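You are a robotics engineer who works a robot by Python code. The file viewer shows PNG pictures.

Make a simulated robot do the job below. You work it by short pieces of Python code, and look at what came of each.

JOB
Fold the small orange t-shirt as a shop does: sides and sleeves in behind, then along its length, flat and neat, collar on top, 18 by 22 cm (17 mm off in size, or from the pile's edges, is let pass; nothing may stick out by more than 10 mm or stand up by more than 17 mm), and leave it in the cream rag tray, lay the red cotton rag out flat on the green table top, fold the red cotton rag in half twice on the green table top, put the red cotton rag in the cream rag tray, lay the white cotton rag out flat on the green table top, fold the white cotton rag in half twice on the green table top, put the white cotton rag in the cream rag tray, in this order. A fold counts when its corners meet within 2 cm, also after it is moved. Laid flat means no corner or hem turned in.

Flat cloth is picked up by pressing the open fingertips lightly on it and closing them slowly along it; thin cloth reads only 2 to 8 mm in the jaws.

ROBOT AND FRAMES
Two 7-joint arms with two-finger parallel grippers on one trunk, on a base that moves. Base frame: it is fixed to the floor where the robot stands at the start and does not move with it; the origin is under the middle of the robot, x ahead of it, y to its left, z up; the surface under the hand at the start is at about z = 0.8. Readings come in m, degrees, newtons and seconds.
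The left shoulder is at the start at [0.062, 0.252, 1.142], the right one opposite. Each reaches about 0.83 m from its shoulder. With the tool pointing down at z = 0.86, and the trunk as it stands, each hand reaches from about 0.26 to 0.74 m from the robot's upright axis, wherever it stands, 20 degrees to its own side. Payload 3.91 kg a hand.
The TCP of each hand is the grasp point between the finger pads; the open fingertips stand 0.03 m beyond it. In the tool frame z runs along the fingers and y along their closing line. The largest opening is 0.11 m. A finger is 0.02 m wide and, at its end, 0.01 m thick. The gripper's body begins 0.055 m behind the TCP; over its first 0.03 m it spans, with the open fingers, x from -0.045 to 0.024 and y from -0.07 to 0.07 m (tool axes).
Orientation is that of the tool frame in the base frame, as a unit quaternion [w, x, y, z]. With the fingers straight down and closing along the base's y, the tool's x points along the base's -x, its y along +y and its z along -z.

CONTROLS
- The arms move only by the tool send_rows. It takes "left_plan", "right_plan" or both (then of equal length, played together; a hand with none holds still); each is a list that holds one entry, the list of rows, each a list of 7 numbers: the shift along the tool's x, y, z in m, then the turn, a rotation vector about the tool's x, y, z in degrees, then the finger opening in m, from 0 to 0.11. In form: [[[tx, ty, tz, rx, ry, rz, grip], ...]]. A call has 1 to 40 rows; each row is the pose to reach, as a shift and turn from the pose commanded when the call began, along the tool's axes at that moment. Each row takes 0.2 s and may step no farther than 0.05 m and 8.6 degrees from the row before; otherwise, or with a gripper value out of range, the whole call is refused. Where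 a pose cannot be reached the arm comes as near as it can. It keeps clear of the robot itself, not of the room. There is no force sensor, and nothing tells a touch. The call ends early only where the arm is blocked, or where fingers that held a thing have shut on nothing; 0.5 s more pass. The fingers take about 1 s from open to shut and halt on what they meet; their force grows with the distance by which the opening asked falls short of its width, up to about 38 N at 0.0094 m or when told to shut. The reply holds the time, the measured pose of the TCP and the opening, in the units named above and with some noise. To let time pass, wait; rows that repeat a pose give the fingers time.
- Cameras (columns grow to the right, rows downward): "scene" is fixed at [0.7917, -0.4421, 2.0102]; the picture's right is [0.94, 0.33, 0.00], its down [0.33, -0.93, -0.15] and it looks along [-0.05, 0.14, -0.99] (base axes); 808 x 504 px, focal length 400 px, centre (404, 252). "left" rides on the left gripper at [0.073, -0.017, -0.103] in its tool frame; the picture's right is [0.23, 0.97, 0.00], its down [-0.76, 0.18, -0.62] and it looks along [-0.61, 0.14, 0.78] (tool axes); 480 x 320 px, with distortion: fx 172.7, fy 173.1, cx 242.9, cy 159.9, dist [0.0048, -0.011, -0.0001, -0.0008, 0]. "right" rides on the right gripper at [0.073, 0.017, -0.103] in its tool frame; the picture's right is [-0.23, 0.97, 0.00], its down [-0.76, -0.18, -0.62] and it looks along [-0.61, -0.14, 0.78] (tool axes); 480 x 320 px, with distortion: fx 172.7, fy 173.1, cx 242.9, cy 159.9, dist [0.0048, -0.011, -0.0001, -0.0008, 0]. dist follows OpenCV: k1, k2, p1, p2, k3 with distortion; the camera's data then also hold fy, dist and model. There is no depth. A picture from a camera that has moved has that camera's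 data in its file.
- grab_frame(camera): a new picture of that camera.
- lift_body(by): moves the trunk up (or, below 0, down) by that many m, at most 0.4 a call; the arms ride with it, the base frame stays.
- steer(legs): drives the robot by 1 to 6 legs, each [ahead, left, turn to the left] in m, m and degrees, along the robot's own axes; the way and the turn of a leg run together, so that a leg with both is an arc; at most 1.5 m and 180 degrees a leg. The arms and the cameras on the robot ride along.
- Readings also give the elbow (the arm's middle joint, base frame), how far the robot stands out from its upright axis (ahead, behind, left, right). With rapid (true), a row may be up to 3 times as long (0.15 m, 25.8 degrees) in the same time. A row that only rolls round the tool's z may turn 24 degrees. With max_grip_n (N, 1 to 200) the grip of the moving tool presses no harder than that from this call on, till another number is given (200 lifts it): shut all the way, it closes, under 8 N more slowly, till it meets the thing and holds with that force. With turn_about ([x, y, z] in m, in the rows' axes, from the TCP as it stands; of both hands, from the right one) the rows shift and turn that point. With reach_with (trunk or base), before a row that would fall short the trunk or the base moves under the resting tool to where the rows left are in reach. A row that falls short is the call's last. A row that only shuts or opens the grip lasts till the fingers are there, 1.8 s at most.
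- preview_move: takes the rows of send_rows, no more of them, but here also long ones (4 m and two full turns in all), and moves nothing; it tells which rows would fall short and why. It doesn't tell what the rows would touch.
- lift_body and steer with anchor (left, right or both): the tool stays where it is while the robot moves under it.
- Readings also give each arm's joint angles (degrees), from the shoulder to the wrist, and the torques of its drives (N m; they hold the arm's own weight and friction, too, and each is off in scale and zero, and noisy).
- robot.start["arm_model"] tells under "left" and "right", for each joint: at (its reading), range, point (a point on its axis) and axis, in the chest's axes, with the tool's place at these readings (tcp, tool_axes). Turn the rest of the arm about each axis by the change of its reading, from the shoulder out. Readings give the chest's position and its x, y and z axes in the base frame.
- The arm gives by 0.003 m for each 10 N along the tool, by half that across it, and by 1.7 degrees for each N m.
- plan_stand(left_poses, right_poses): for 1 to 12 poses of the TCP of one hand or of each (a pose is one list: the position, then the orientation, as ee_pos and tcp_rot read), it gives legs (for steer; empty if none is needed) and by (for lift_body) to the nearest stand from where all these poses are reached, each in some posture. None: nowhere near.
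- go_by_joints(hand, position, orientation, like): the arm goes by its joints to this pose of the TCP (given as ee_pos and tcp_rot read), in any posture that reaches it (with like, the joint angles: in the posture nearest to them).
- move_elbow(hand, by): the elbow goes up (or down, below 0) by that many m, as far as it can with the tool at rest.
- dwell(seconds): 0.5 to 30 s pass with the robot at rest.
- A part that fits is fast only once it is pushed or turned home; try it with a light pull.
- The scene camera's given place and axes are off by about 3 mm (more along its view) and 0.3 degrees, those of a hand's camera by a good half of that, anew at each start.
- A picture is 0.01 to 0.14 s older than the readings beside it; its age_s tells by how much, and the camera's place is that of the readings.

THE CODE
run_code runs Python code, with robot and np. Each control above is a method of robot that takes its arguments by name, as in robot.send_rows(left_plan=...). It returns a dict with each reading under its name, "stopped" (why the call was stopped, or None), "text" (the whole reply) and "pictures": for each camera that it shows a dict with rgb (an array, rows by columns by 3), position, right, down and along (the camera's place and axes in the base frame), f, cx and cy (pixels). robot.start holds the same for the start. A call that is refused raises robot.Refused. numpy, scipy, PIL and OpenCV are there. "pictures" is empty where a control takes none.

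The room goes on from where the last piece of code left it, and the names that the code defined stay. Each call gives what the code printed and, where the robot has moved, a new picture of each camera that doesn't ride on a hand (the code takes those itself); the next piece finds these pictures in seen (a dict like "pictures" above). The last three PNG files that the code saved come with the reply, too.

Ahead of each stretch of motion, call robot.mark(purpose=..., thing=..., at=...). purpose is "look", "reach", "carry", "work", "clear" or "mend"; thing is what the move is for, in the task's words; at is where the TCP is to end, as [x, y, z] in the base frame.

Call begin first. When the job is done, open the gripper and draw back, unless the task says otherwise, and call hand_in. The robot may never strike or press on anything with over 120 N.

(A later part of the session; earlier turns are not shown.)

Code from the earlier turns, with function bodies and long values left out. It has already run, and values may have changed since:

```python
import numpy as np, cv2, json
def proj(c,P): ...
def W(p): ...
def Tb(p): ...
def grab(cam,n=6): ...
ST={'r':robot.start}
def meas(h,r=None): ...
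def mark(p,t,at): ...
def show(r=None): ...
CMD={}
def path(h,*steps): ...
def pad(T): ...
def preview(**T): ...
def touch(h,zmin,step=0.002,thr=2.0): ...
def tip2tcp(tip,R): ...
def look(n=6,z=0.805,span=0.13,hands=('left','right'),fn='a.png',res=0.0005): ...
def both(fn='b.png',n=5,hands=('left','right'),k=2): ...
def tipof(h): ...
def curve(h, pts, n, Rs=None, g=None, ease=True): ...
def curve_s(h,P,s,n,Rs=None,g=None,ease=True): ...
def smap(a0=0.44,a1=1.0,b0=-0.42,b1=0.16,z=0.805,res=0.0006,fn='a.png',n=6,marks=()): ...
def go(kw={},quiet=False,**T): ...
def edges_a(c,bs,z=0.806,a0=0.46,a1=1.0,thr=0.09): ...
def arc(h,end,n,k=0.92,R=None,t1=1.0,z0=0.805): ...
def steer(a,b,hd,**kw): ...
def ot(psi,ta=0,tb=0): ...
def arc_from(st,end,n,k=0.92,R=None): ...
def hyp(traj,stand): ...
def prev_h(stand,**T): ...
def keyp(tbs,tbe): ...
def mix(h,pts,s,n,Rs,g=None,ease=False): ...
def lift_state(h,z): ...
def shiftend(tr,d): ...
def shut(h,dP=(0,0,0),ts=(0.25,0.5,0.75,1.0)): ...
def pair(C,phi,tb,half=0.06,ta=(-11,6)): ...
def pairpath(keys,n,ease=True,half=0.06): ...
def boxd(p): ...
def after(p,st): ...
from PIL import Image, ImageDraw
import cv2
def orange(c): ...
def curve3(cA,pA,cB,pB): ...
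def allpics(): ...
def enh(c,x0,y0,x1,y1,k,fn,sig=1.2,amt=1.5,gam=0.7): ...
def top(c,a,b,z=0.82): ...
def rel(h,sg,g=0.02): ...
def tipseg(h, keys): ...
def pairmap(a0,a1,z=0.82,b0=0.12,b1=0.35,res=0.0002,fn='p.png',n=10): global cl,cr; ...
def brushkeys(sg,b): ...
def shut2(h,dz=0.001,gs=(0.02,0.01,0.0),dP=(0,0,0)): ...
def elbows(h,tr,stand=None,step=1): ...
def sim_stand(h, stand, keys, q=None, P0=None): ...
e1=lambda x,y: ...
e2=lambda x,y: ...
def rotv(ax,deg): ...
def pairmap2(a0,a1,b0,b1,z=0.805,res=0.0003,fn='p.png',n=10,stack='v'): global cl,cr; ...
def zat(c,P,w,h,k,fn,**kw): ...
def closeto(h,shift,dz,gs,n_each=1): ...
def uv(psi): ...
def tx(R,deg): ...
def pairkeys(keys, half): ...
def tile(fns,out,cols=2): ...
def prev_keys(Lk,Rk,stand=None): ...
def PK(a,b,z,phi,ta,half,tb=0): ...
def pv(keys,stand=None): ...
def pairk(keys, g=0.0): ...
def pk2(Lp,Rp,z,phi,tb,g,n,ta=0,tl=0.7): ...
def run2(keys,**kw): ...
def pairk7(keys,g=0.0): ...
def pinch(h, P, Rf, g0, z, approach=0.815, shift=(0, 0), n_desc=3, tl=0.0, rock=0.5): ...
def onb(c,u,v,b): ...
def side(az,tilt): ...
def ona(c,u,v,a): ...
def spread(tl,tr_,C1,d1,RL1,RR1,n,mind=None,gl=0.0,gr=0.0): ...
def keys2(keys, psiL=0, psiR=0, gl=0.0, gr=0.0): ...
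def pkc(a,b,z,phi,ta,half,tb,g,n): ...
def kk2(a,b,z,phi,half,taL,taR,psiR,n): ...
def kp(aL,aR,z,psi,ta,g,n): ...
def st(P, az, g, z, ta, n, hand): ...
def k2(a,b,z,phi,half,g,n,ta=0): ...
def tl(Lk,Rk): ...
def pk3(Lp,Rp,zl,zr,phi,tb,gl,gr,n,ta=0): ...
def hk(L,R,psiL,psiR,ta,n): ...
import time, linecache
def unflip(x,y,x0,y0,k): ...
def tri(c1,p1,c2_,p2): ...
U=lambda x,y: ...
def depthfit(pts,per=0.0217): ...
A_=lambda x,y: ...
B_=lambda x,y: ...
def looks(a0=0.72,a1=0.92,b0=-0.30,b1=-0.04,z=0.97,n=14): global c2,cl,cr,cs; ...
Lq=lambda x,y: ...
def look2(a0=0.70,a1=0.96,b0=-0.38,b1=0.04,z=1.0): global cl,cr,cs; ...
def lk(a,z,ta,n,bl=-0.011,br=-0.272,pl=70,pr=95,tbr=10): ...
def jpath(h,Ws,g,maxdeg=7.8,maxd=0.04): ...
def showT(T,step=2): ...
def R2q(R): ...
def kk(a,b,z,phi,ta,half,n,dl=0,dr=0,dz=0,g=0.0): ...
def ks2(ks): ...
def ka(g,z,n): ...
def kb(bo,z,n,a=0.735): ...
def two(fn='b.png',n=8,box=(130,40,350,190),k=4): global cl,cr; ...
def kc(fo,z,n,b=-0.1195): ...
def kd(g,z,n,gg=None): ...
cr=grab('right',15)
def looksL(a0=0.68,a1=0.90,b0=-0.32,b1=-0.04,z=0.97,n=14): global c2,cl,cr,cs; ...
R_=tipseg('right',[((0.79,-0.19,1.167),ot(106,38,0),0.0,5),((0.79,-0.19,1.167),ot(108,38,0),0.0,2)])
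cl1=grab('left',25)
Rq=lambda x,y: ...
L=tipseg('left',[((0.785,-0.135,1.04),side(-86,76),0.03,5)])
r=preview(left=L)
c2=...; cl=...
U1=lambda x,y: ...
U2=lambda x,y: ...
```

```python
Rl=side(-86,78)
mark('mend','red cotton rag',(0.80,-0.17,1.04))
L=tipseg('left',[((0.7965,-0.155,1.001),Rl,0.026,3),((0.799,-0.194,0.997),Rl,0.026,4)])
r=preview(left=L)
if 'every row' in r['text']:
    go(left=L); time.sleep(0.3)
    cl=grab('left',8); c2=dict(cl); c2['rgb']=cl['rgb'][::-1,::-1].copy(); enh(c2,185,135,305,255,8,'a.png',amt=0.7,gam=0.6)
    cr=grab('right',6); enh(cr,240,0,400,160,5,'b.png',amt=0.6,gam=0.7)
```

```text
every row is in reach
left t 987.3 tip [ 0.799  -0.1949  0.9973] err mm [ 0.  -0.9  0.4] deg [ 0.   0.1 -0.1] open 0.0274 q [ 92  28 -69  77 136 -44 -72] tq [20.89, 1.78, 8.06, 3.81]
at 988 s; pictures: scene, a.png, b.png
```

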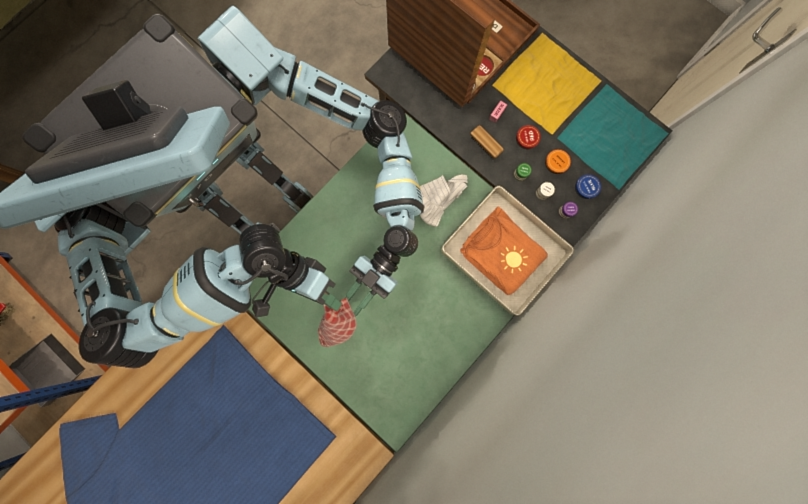

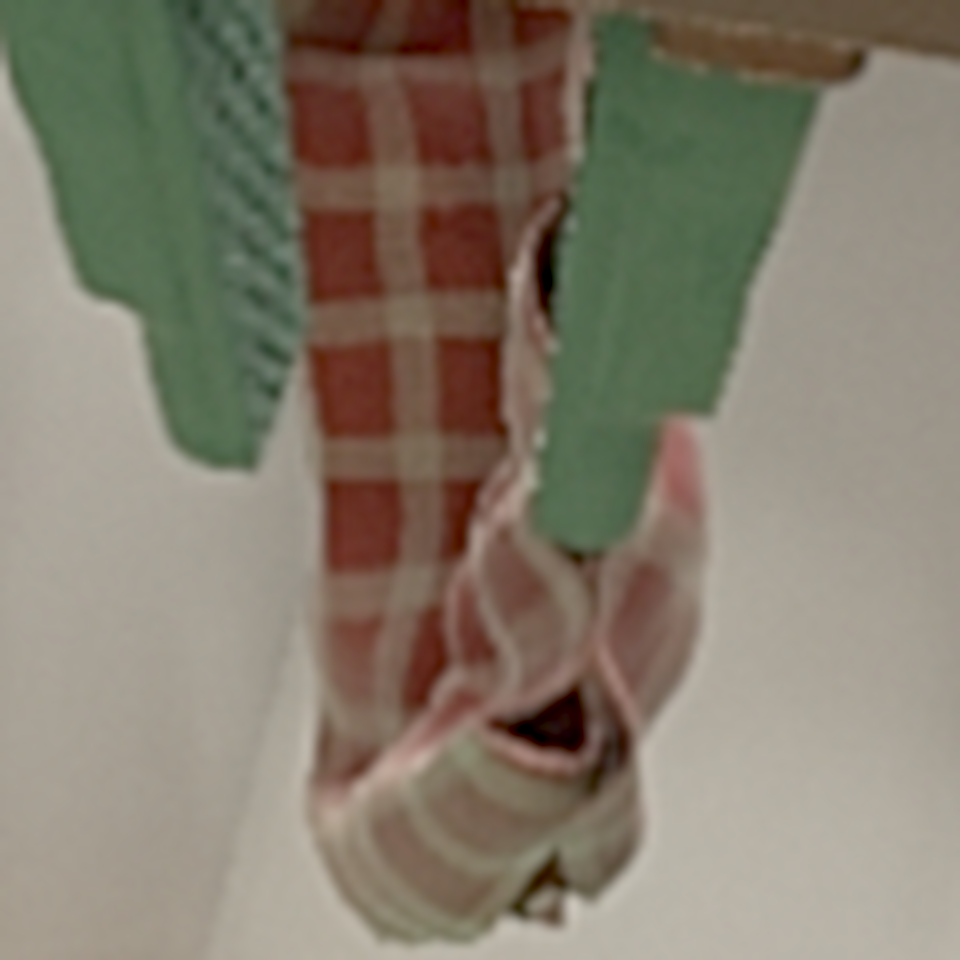

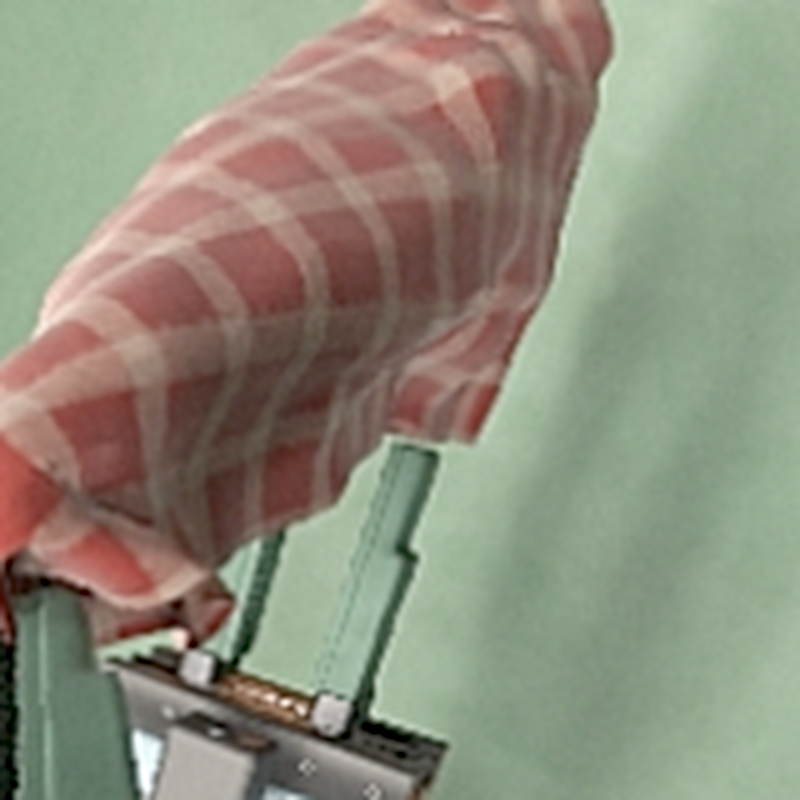

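```python
import linecache
looksL()
show()
```

```text
t 987.3 stopped None base [ 0.2   -0.167  0.2  ] chest [ 0.244 -0.169  1.158]
  left [ 0.797  -0.1656  1.0036] z [ 0.07 -0.98 -0.21] x [-0.02  0.21 -0.98] open 0.0274 q [91.8, 28.3, -69.3, 77.3, 136.4, -44.2, -71.7] elb [0.55 0.22 1.04]
  right [ 0.772  -0.1896  1.19  ] z [ 0.62  0.   -0.79] x [ 0.24 -0.95  0.19] open 0.0024 q [139.2, 14.9, -86.9, 90.0, 76.0, -89.3, -33.3] elb [ 0.56 -0.48  1.28]
at 988 s; pictures: a.png, c.png, b.png
```

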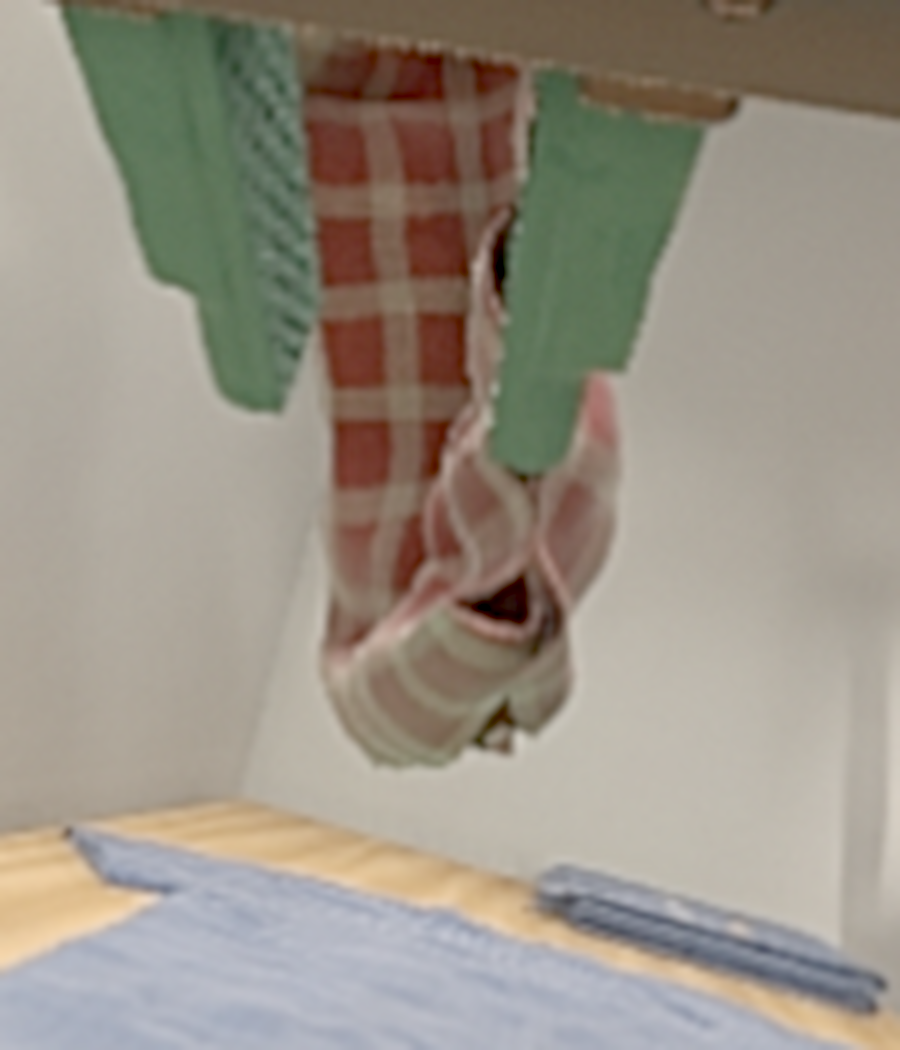

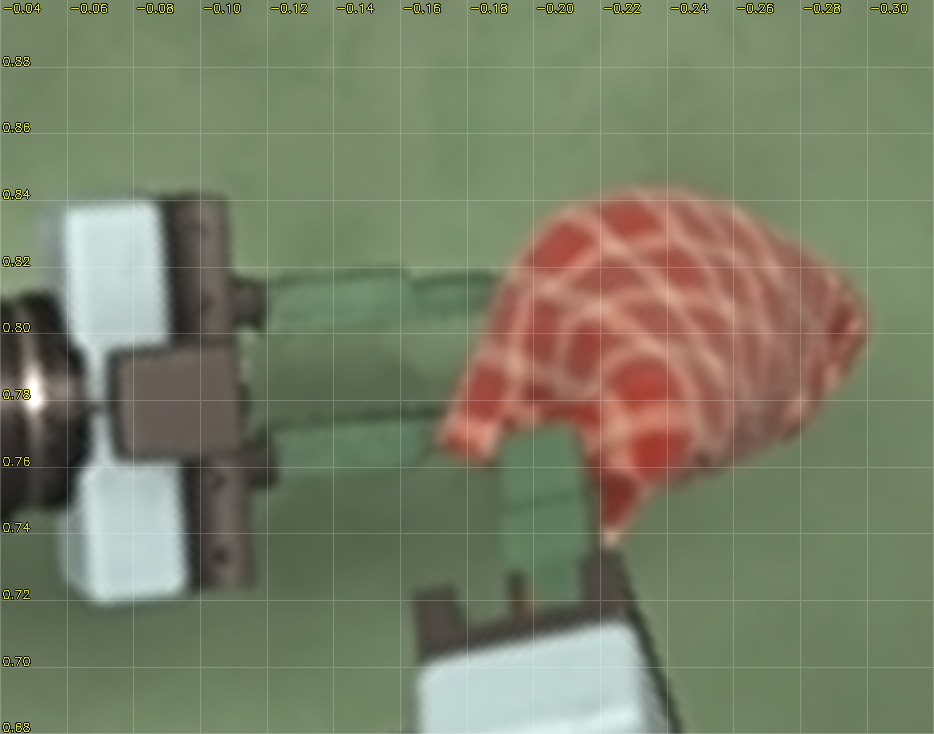

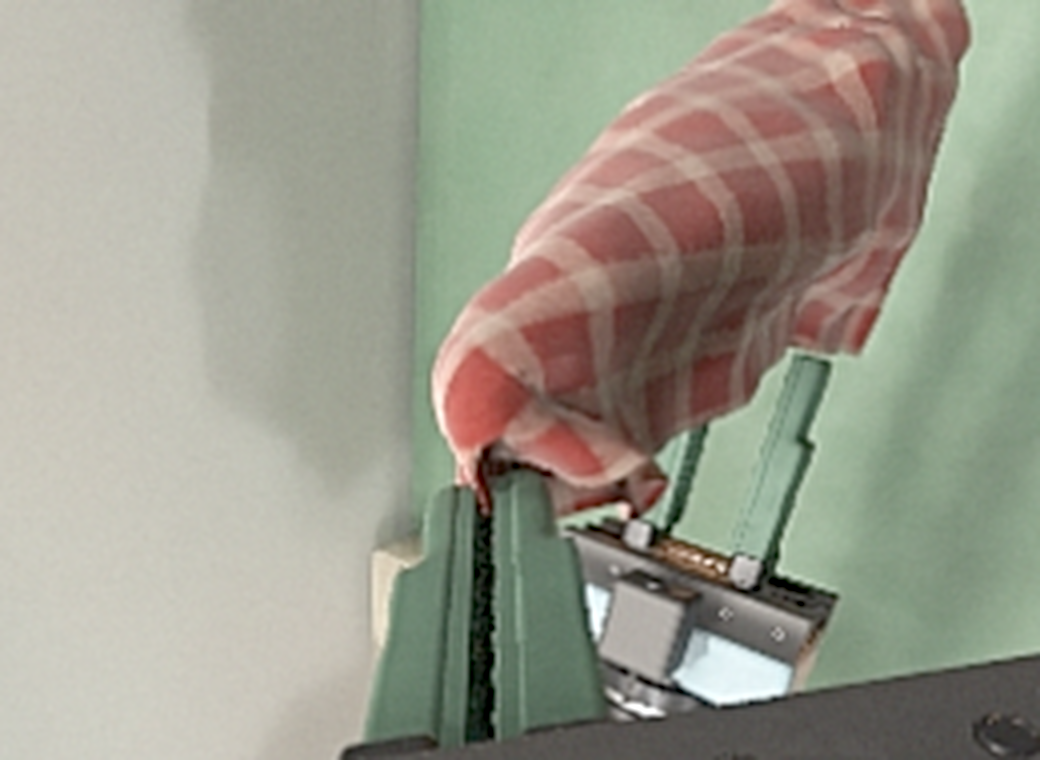

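```python
import time
mark('mend','red cotton rag',(0.80,-0.185,1.008))
RL=CMD['left'][1]
go(left=tipseg('left',[((0.8005,-0.212,1.0),RL,0.026,4)]))
time.sleep(2.0)
looksL()
```

```text
left t 988.6 tip [ 0.8002 -0.2126  0.9996] err mm [-0.1 -0.6 -0.4] deg [-0.   0.2 -0.2] open 0.0274 q [ 92  26 -70  76 135 -43 -71] tq [21.0, 1.6, 7.77, 3.49]
at 989 s; pictures: scene, a.png, c.png, b.png
```

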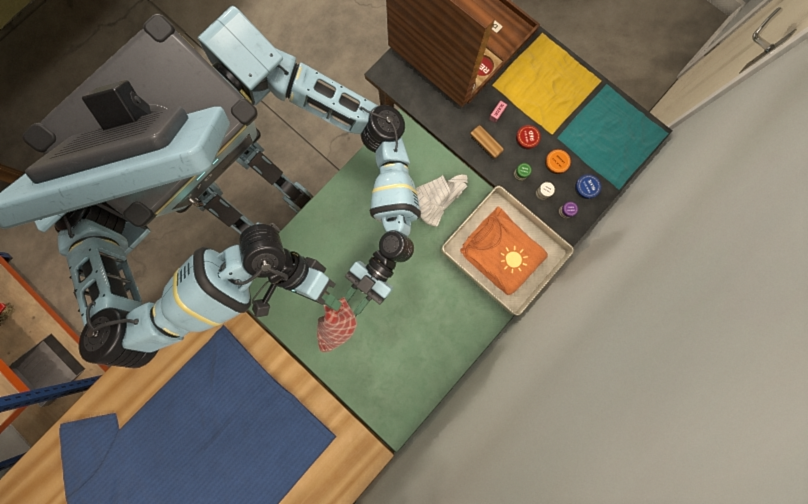

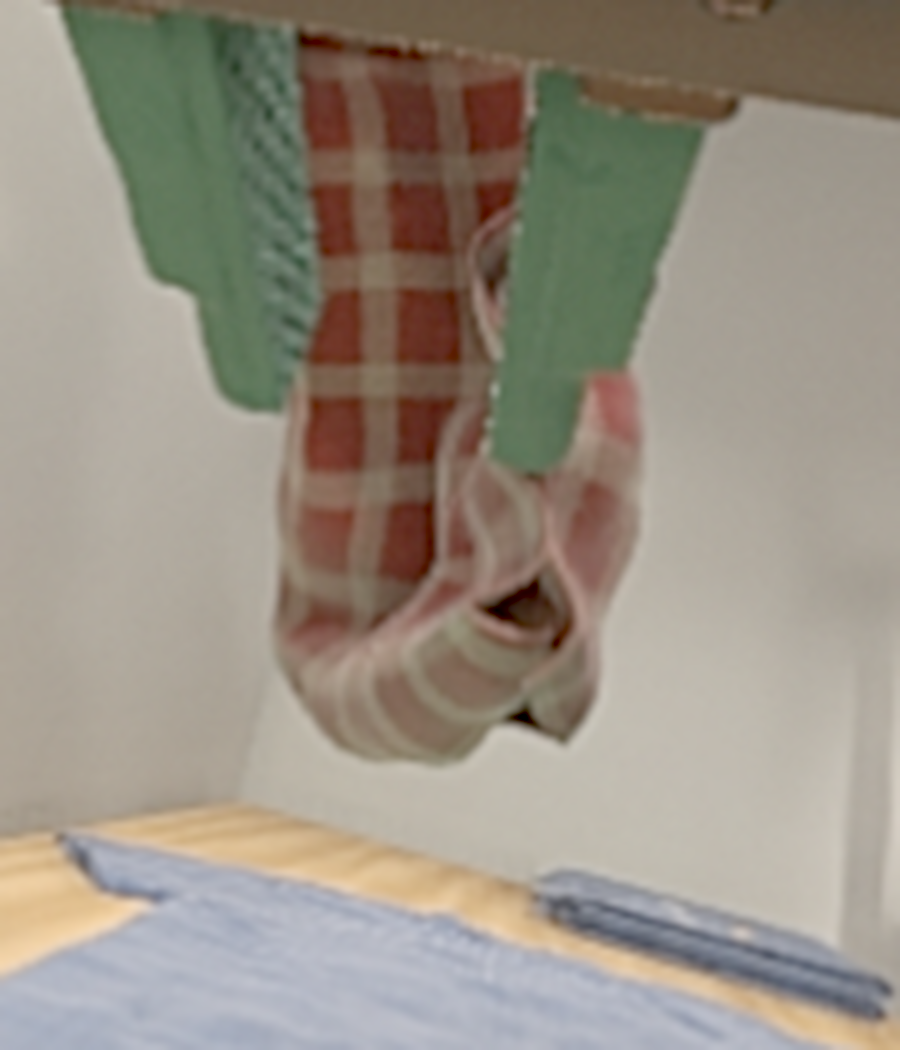

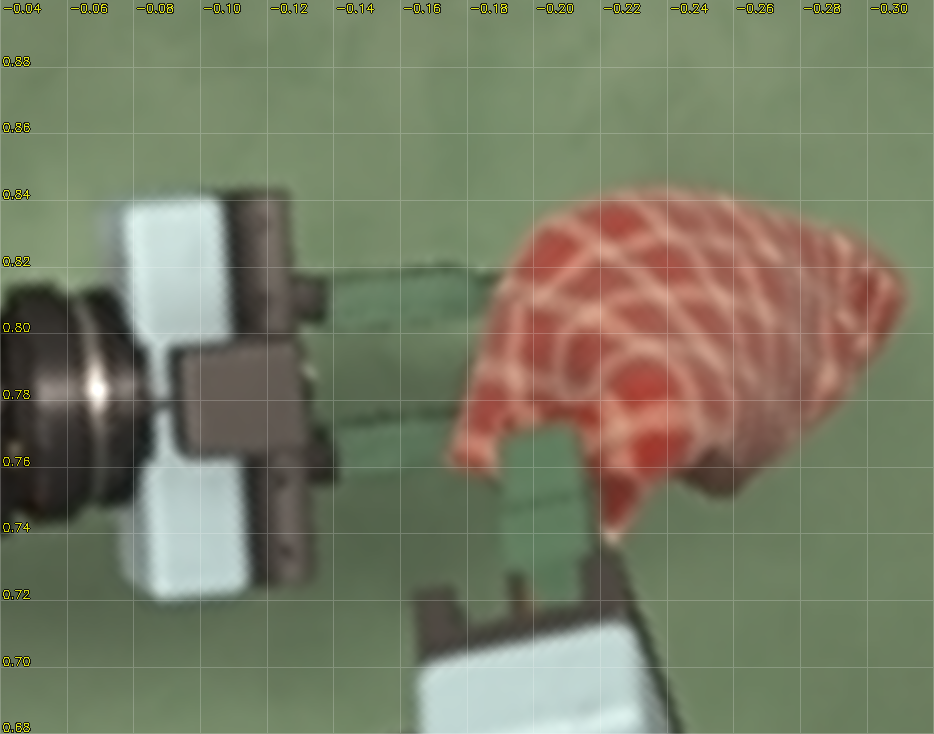

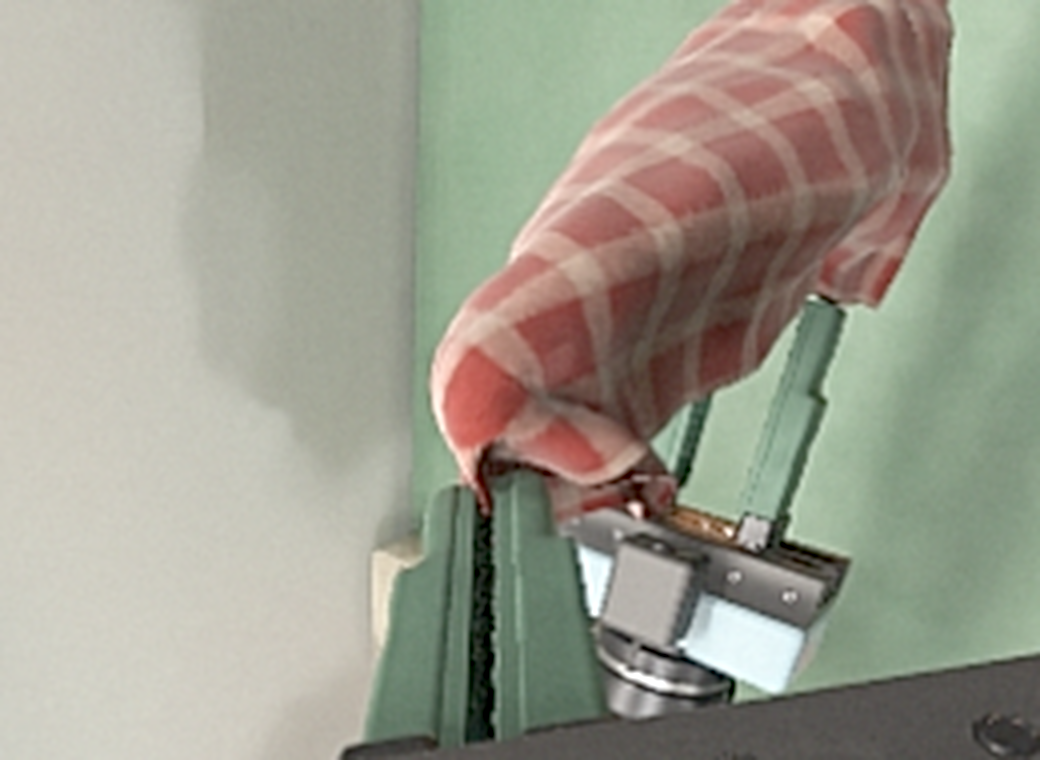

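```python
p,R=meas('left'); op=ST['r']['left_opening']
cr=grab('right',14)
im=cr['rgb'].copy()
x0,y0,x1,y1,k=250,30,370,150,8
enh(cr,x0,y0,x1,y1,k,'b.png',amt=0.8,gam=0.7)
I=np.array(Image.open('b.png'))
for s in(1,-1):
    for dz in(0.03,0.02,0.01,0):
        for dx in(-0.01,0.01):
            P=p+R@np.array([dx,s*(op/2),dz]); u=proj(cr,W(P))
            cv2.circle(I,(int((u[0]-x0+.5)*k),int((u[1]-y0+.5)*k)),3,(0,0,255) if dz==0.03 else (255,255,0),-1)
Image.fromarray(I).save('b.png')
print(Tb(cr['position']))
```

```text
[ 0.7142 -0.2635  1.2751]
at 989 s; pictures: b.png
```

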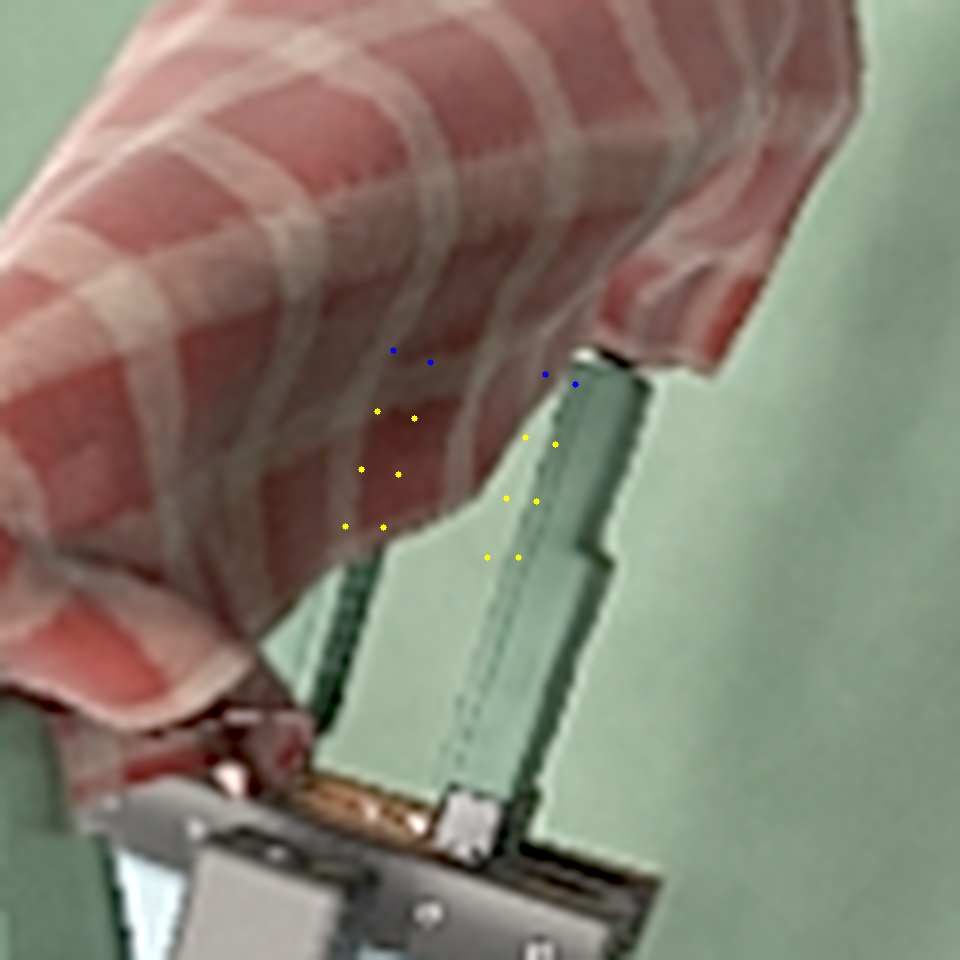

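```python
mark('mend','red cotton rag',(0.80,-0.11,1.14))
RL=CMD['left'][1]
go(left=tipseg('left',[((0.80,-0.16,1.005),RL,0.026,4),((0.80,-0.135,1.05),RL,0.03,3),((0.80,-0.135,1.135),RL,0.04,4)]))
time.sleep(2.7)
looksL(z=1.1)
enh(c2,150,100,340,320,5,'a.png',amt=0.7,gam=0.55)
```

```text
left t 991.7 tip [ 0.8002 -0.1353  1.1346] err mm [ 0.2 -0.3 -0.3] deg [0.2 0.2 0. ] open 0.0403 q [105  36 -67  81 139 -51 -59] tq [21.38, 1.8, 8.29, 2.22]
at 993 s; pictures: scene, c.png, b.png, a.png
```

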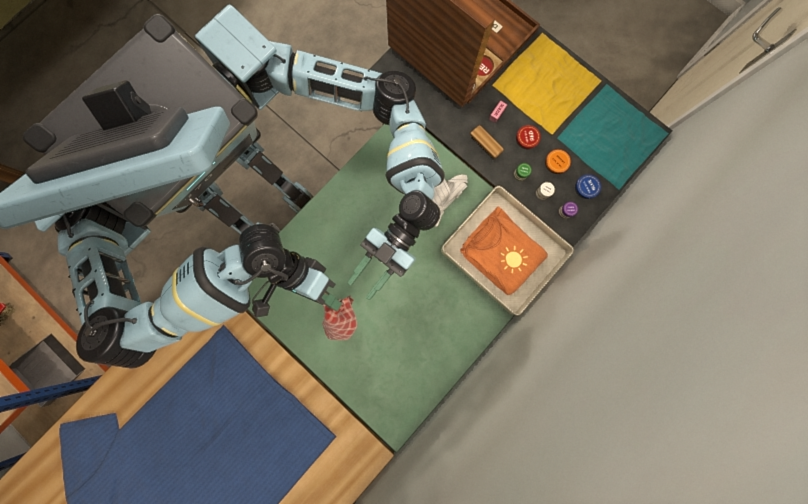

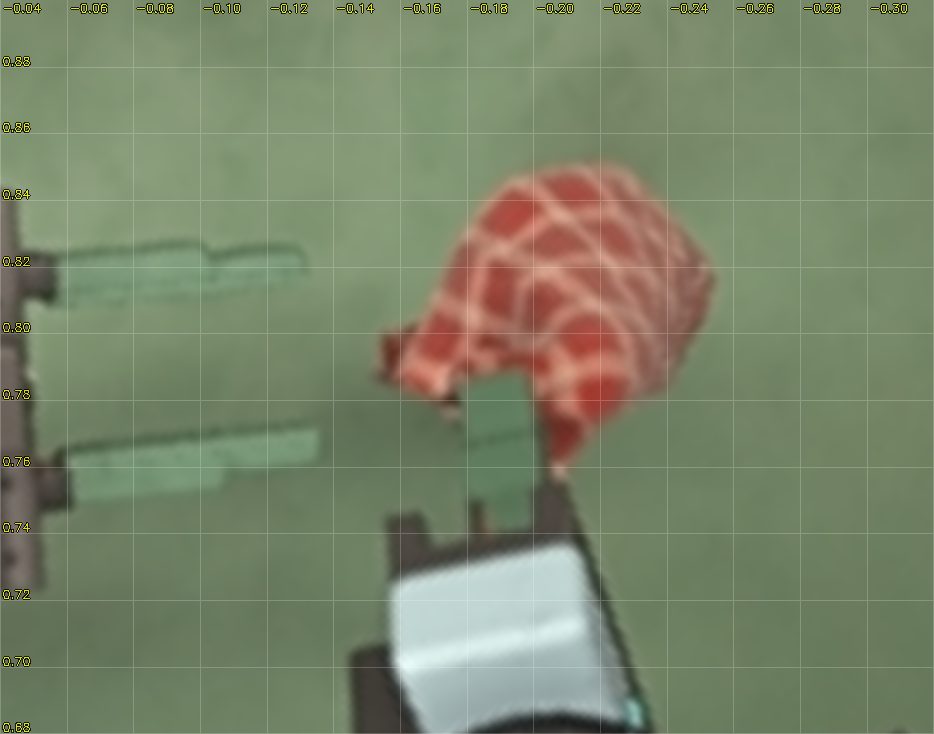

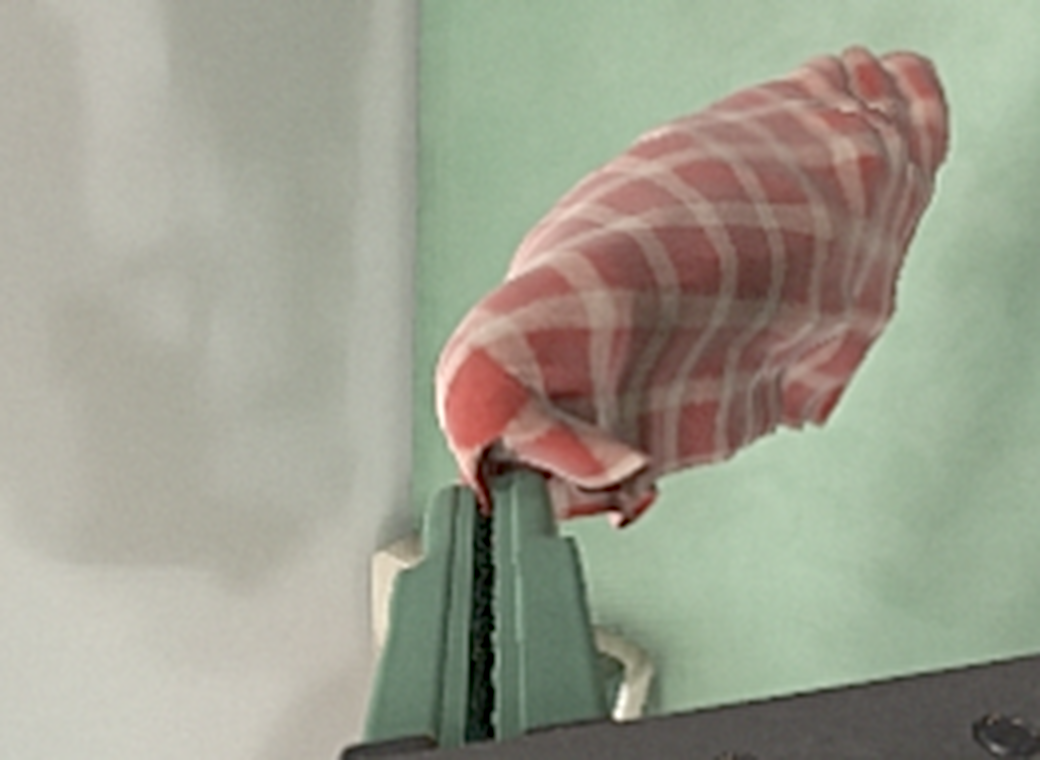

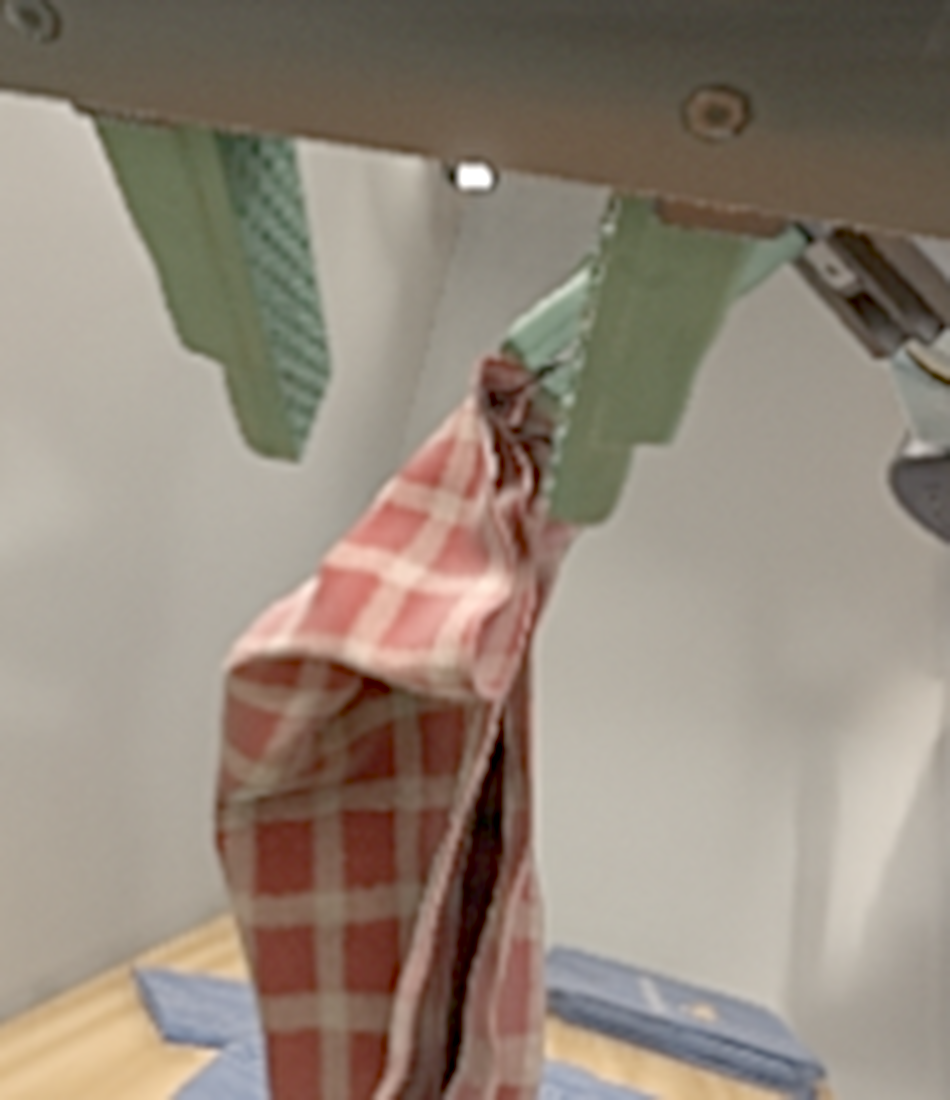

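```python
cl=grab('left',20); cr=grab('right',20); cs=grab('scene',12)
c2=dict(cl); c2['rgb']=cl['rgb'][::-1,::-1].copy()
pl=unflip(490,690,150,100,5)
pr=(120+(625+.5)/4-.5,(522+.5)/4-.5)
print('apex L-R',tri(cl,pl,cr,pr))
ps=proj(cs,W(np.array([0.785,-0.162,1.1])))
print('apex L-S',tri(cl,pl,cs,ps))
print('cam',Tb(cl['position']))
for nm,q in dict(apex=(490,690),brimfar=(230,665),hem1=(520,570),farhem=(440,900),nearhem=(535,700),nearhem2=(505,900)).items():
    u=unflip(*q,150,100,5)
    print(nm,[np.round(onb(cl,*u,b),3) for b in(-0.165,-0.18,-0.195,-0.21)])
enh(c2,190,160,290,280,9,'a.png',amt=0.7,gam=0.55)
enh(cr,225,70,325,150,10,'b.png',amt=0.7,gam=0.6)
```

```text
apex L-R (array([ 0.7867, -0.1676,  1.1007]), np.float64(0.0052))
apex L-S (array([ 0.7844, -0.1621,  1.0993]), np.float64(0.0009))
cam [0.7725 0.0085 1.0918]
apex [array([ 0.784, -0.165,  1.099]), array([ 0.785, -0.18 ,  1.1  ]), array([ 0.786, -0.195,  1.101]), array([ 0.787, -0.21 ,  1.101])]
brimfar [array([ 0.834, -0.165,  1.093]), array([ 0.839, -0.18 ,  1.093]), array([ 0.844, -0.195,  1.093]), array([ 0.849, -0.21 ,  1.093])]
hem1 [array([ 0.783, -0.165,  1.121]), array([ 0.784, -0.18 ,  1.124]), array([ 0.784, -0.195,  1.127]), array([ 0.785, -0.21 ,  1.129])]
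farhem [array([ 0.786, -0.165,  1.066]), array([ 0.787, -0.18 ,  1.064]), array([ 0.788, -0.195,  1.062]), array([ 0.79, -0.21,  1.06])]
nearhem [array([ 0.776, -0.165,  1.1  ]), array([ 0.776, -0.18 ,  1.1  ]), array([ 0.776, -0.195,  1.101]), array([ 0.777, -0.21 ,  1.102])]
nearhem2 [array([ 0.776, -0.165,  1.069]), array([ 0.776, -0.18 ,  1.067]), array([ 0.776, -0.195,  1.065]), array([ 0.776, -0.21 ,  1.063])]
at 993 s; pictures: a.png, b.png
```

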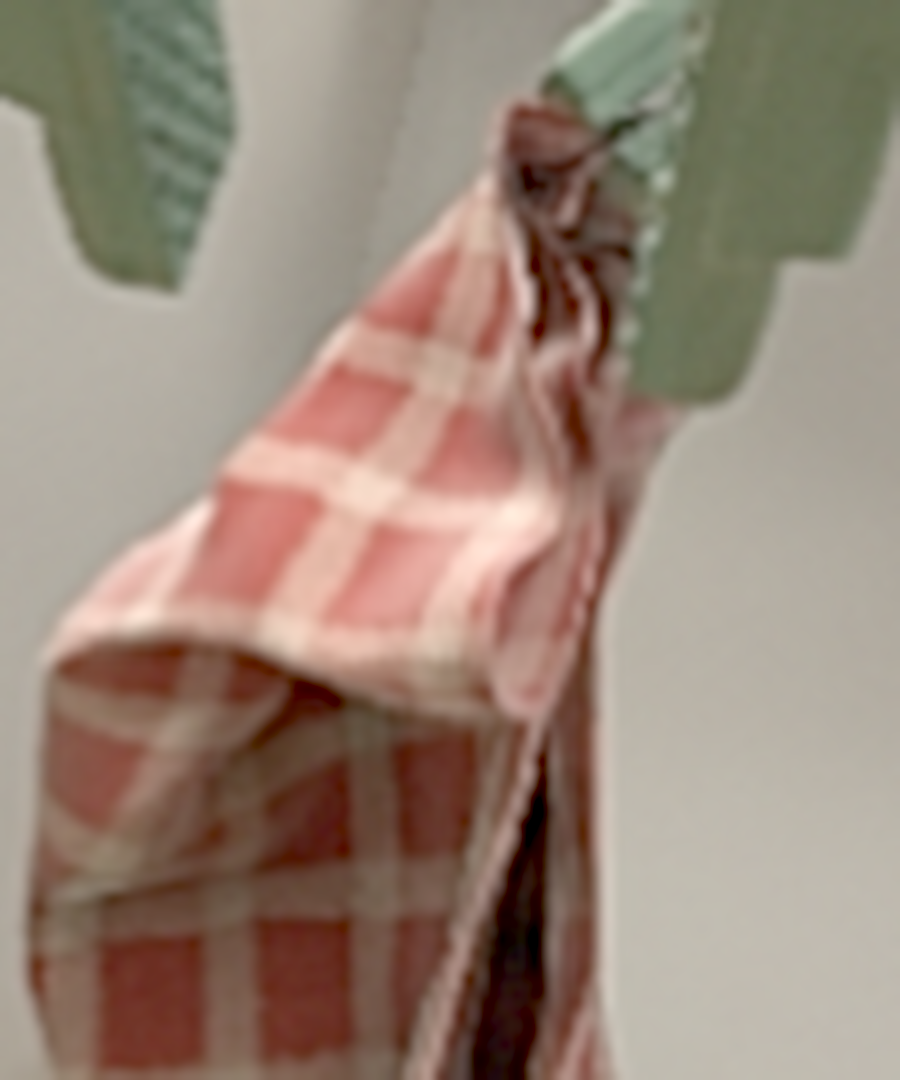

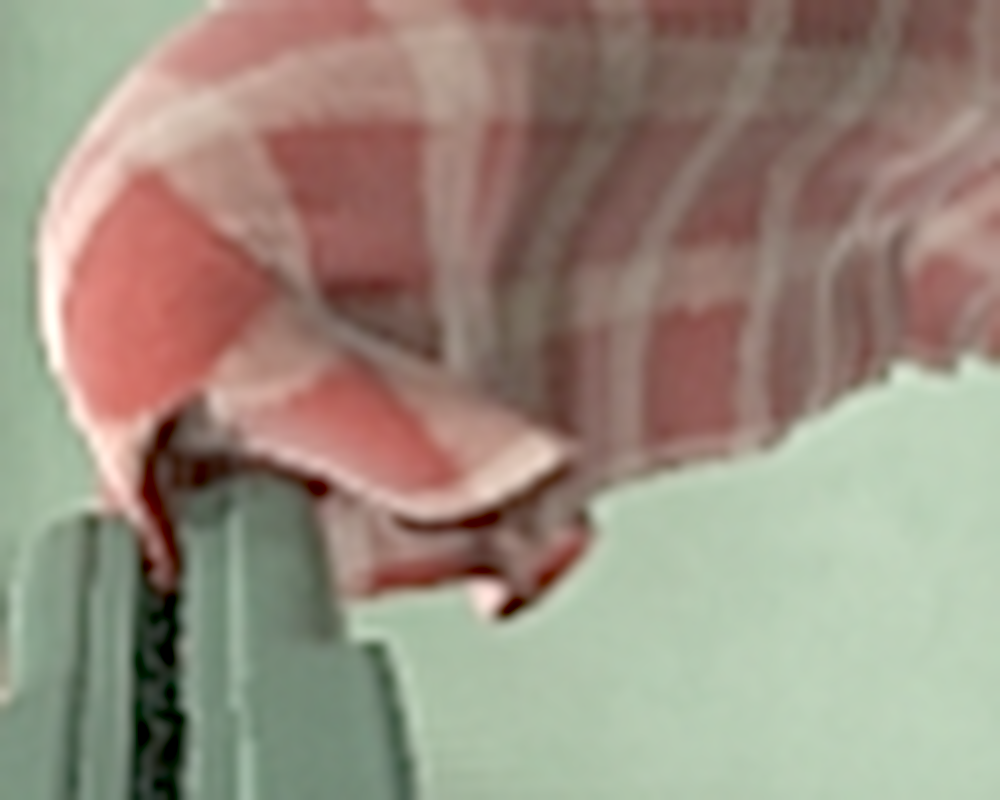

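```python
for q in[(575,452),(600,495),(680,468),(770,440),(860,385),(500,612),(350,595),(590,535)]:
    u=(225+(q[0]+.5)/10-.5,70+(q[1]+.5)/10-.5)
    print(q,[np.round(ona(cr,*u,a),3) for a in(0.77,0.776,0.785)])
RL2=side(-66,80)
t=tipseg('left',[((0.7765,-0.140,1.108),RL2,0.036,5),((0.7905,-0.1775,1.106),RL2,0.036,4)])
preview(left=t)
```

```text
(575, 452) [array([ 0.77 , -0.205,  1.14 ]), array([ 0.776, -0.198,  1.126]), array([ 0.785, -0.189,  1.104])]
(600, 495) [array([ 0.77 , -0.198,  1.132]), array([ 0.776, -0.191,  1.117]), array([ 0.785, -0.18 ,  1.094])]
(680, 468) [array([ 0.77 , -0.195,  1.113]), array([ 0.776, -0.187,  1.095]), array([ 0.785, -0.176,  1.069])]
(770, 440) [array([ 0.77 , -0.19 ,  1.086]), array([ 0.776, -0.182,  1.066]), array([ 0.785, -0.17 ,  1.036])]
(860, 385) [array([ 0.77 , -0.189,  1.057]), array([ 0.776, -0.181,  1.033]), array([ 0.785, -0.169,  0.998])]
(500, 612) [array([ 0.77 , -0.192,  1.148]), array([ 0.776, -0.184,  1.135]), array([ 0.785, -0.173,  1.114])]
(350, 595) [array([ 0.77 , -0.204,  1.175]), array([ 0.776, -0.198,  1.165]), array([ 0.785, -0.188,  1.149])]
(590, 535) [array([ 0.77 , -0.194,  1.132]), array([ 0.776, -0.187,  1.117]), array([ 0.785, -0.175,  1.094])]
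every row is in reach
at 993 s; pictures: scene
```

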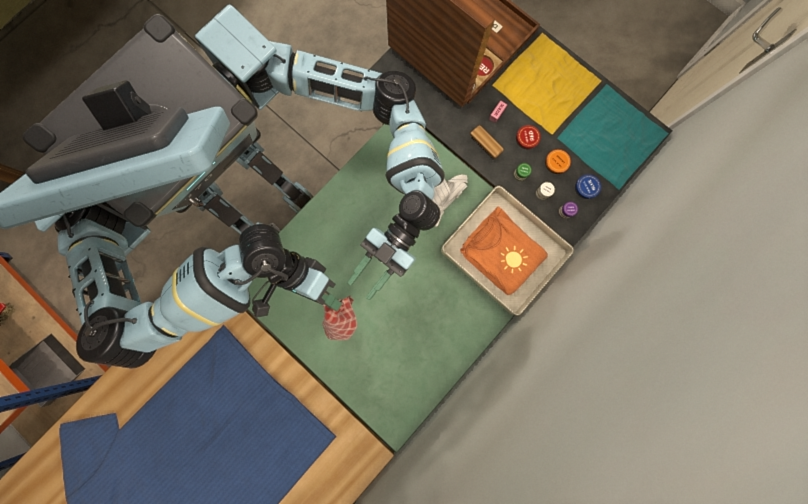

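```python
mark('mend','red cotton rag',(0.778,-0.15,1.112))
t=tipseg('left',[((0.7765,-0.140,1.108),RL2,0.036,5),((0.7895,-0.1745,1.106),RL2,0.036,4)])
go(left=t)
time.sleep(2.0)
looksL(z=1.1)
enh(c2,180,130,310,280,7,'a.png',amt=0.7,gam=0.55)
enh(cr,225,70,345,180,8,'b.png',amt=0.7,gam=0.6)
```

```text
left t 994.8 tip [ 0.7897 -0.1749  1.1058] err mm [ 0.2 -0.4 -0.1] deg [ 0.   0.4 -0. ] open 0.0372 q [118  41 -94 104 117  -9 -26] tq [18.41, 0.38, 9.54, -0.05]
at 995 s; pictures: scene, c.png, a.png, b.png
```

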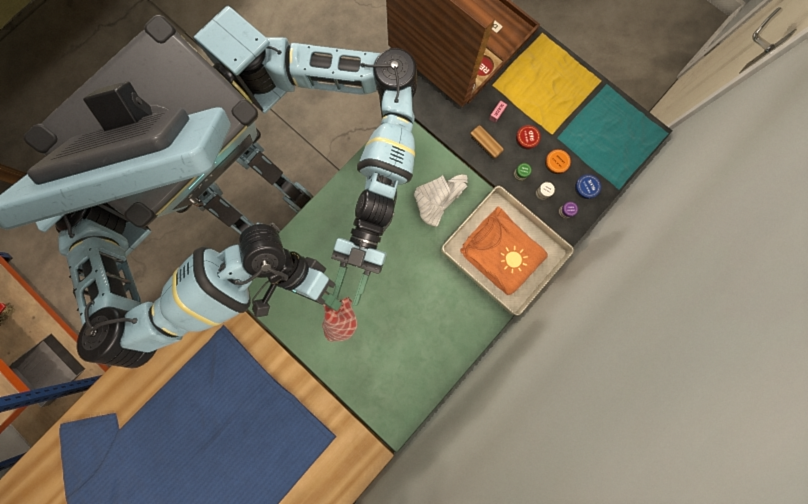

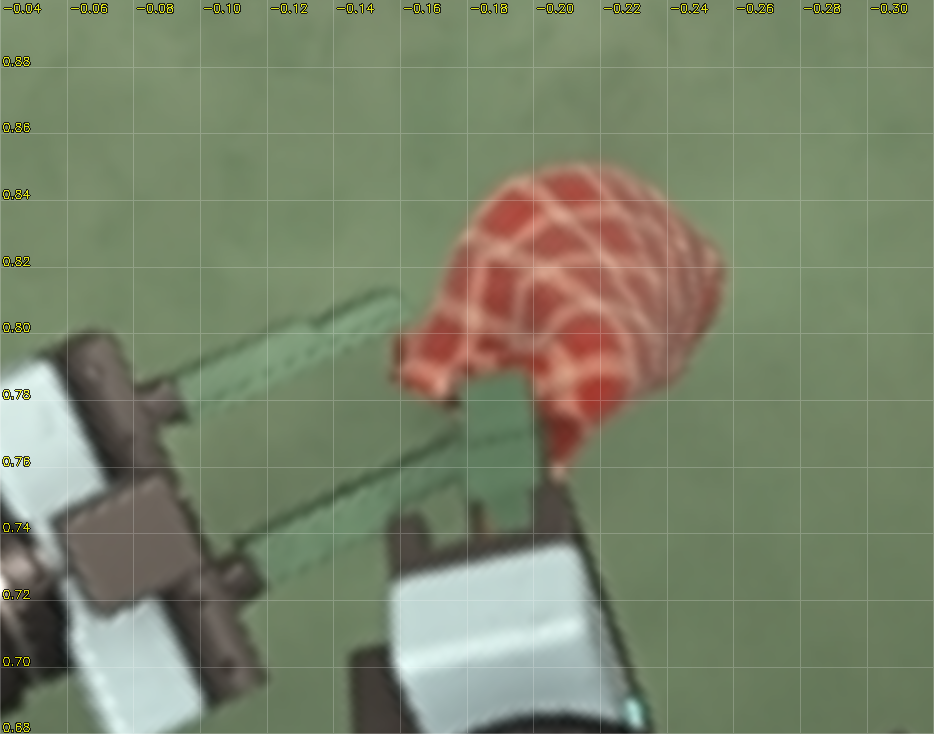

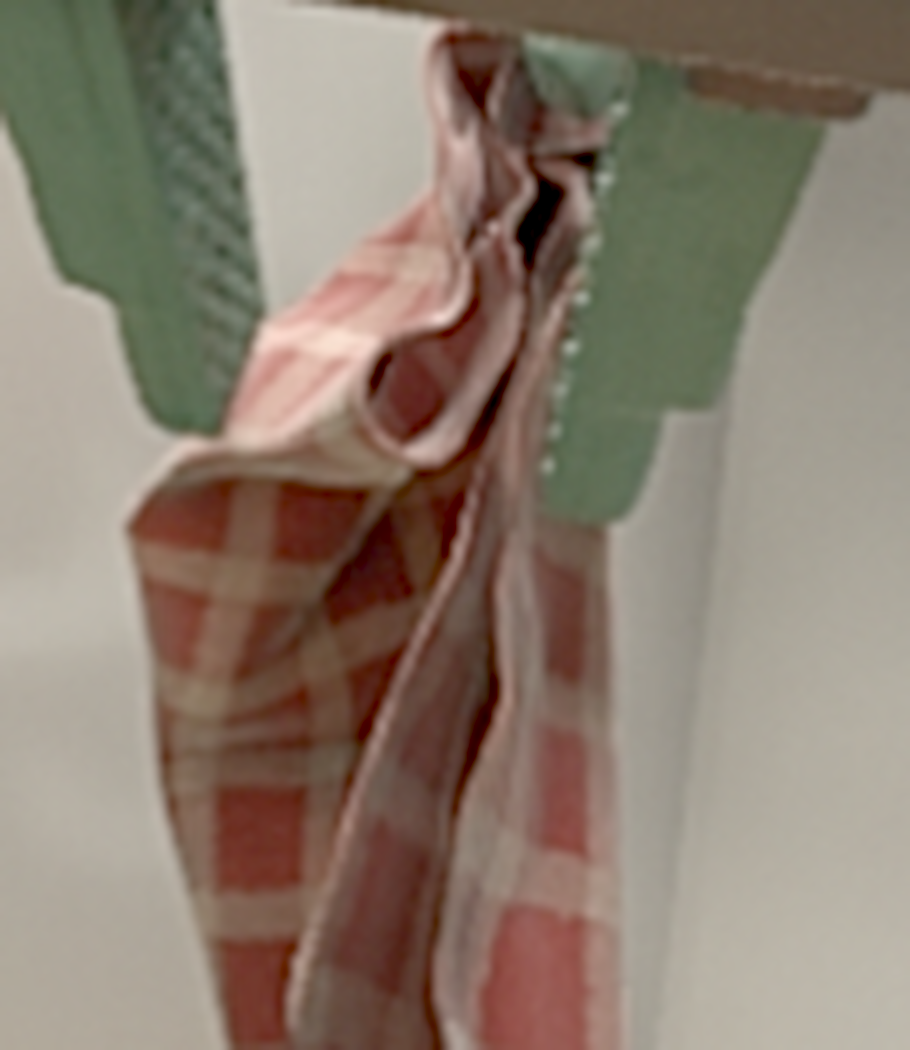

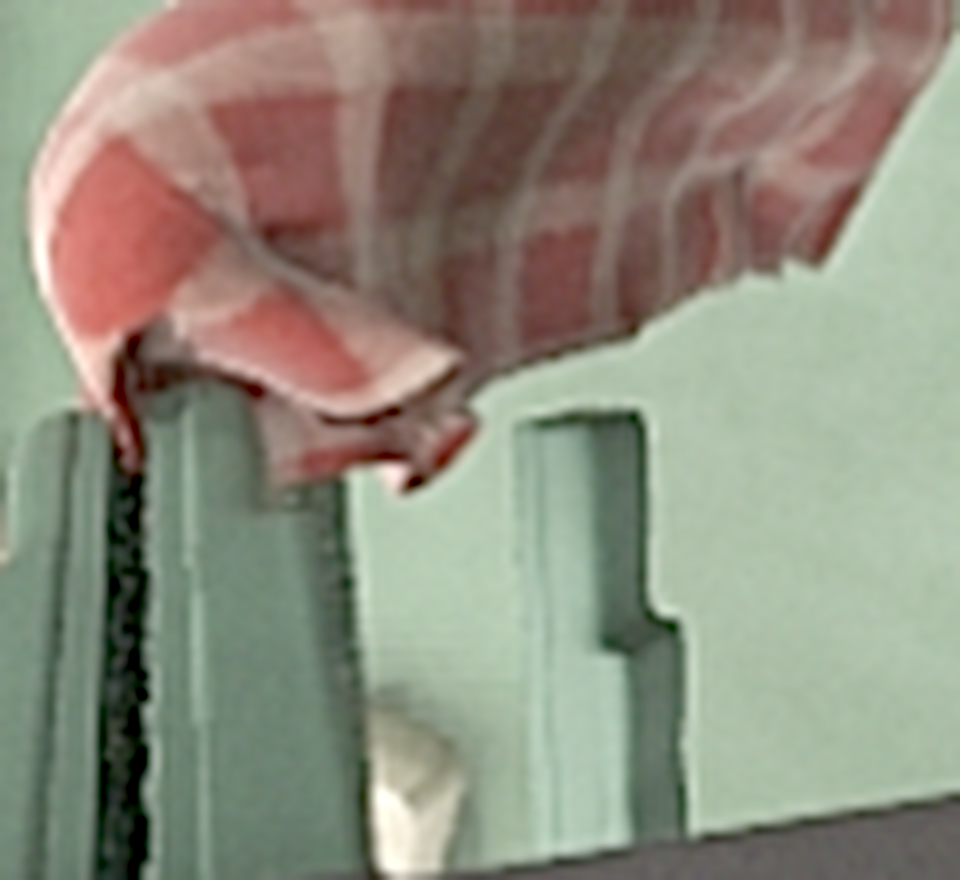

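```python
mark('mend','red cotton rag',(0.779,-0.151,1.112))
d=np.array([np.cos(np.radians(-66)),np.sin(np.radians(-66)),0]); P0=np.array([0.7895,-0.1745,1.106])
ks=[(P0+d*0.001,RL2,0.029,1),(P0+d*0.002,RL2,0.022,1),(P0+d*0.003,RL2,0.016,1),(P0+d*0.0035,RL2,0.012,1),(P0+d*0.004,RL2,0.0,1),(P0+d*0.004,RL2,0.0,2)]
go(left=tipseg('left',ks))
time.sleep(1.0)
looksL(z=1.1)
enh(c2,180,130,310,280,7,'a.png',amt=0.7,gam=0.55)
enh(cr,225,70,345,180,8,'b.png',amt=0.7,gam=0.6)
```

```text
left t 997.2 tip [ 0.7917 -0.1785  1.1058] err mm [ 0.6 -0.4 -0.1] deg [ 0.   0.4 -0. ] open 0.0019 q [118  41 -94 103 117  -9 -26] tq [19.11, 0.93, 9.04, 0.1]
at 997 s; pictures: scene, c.png, a.png, b.png
```

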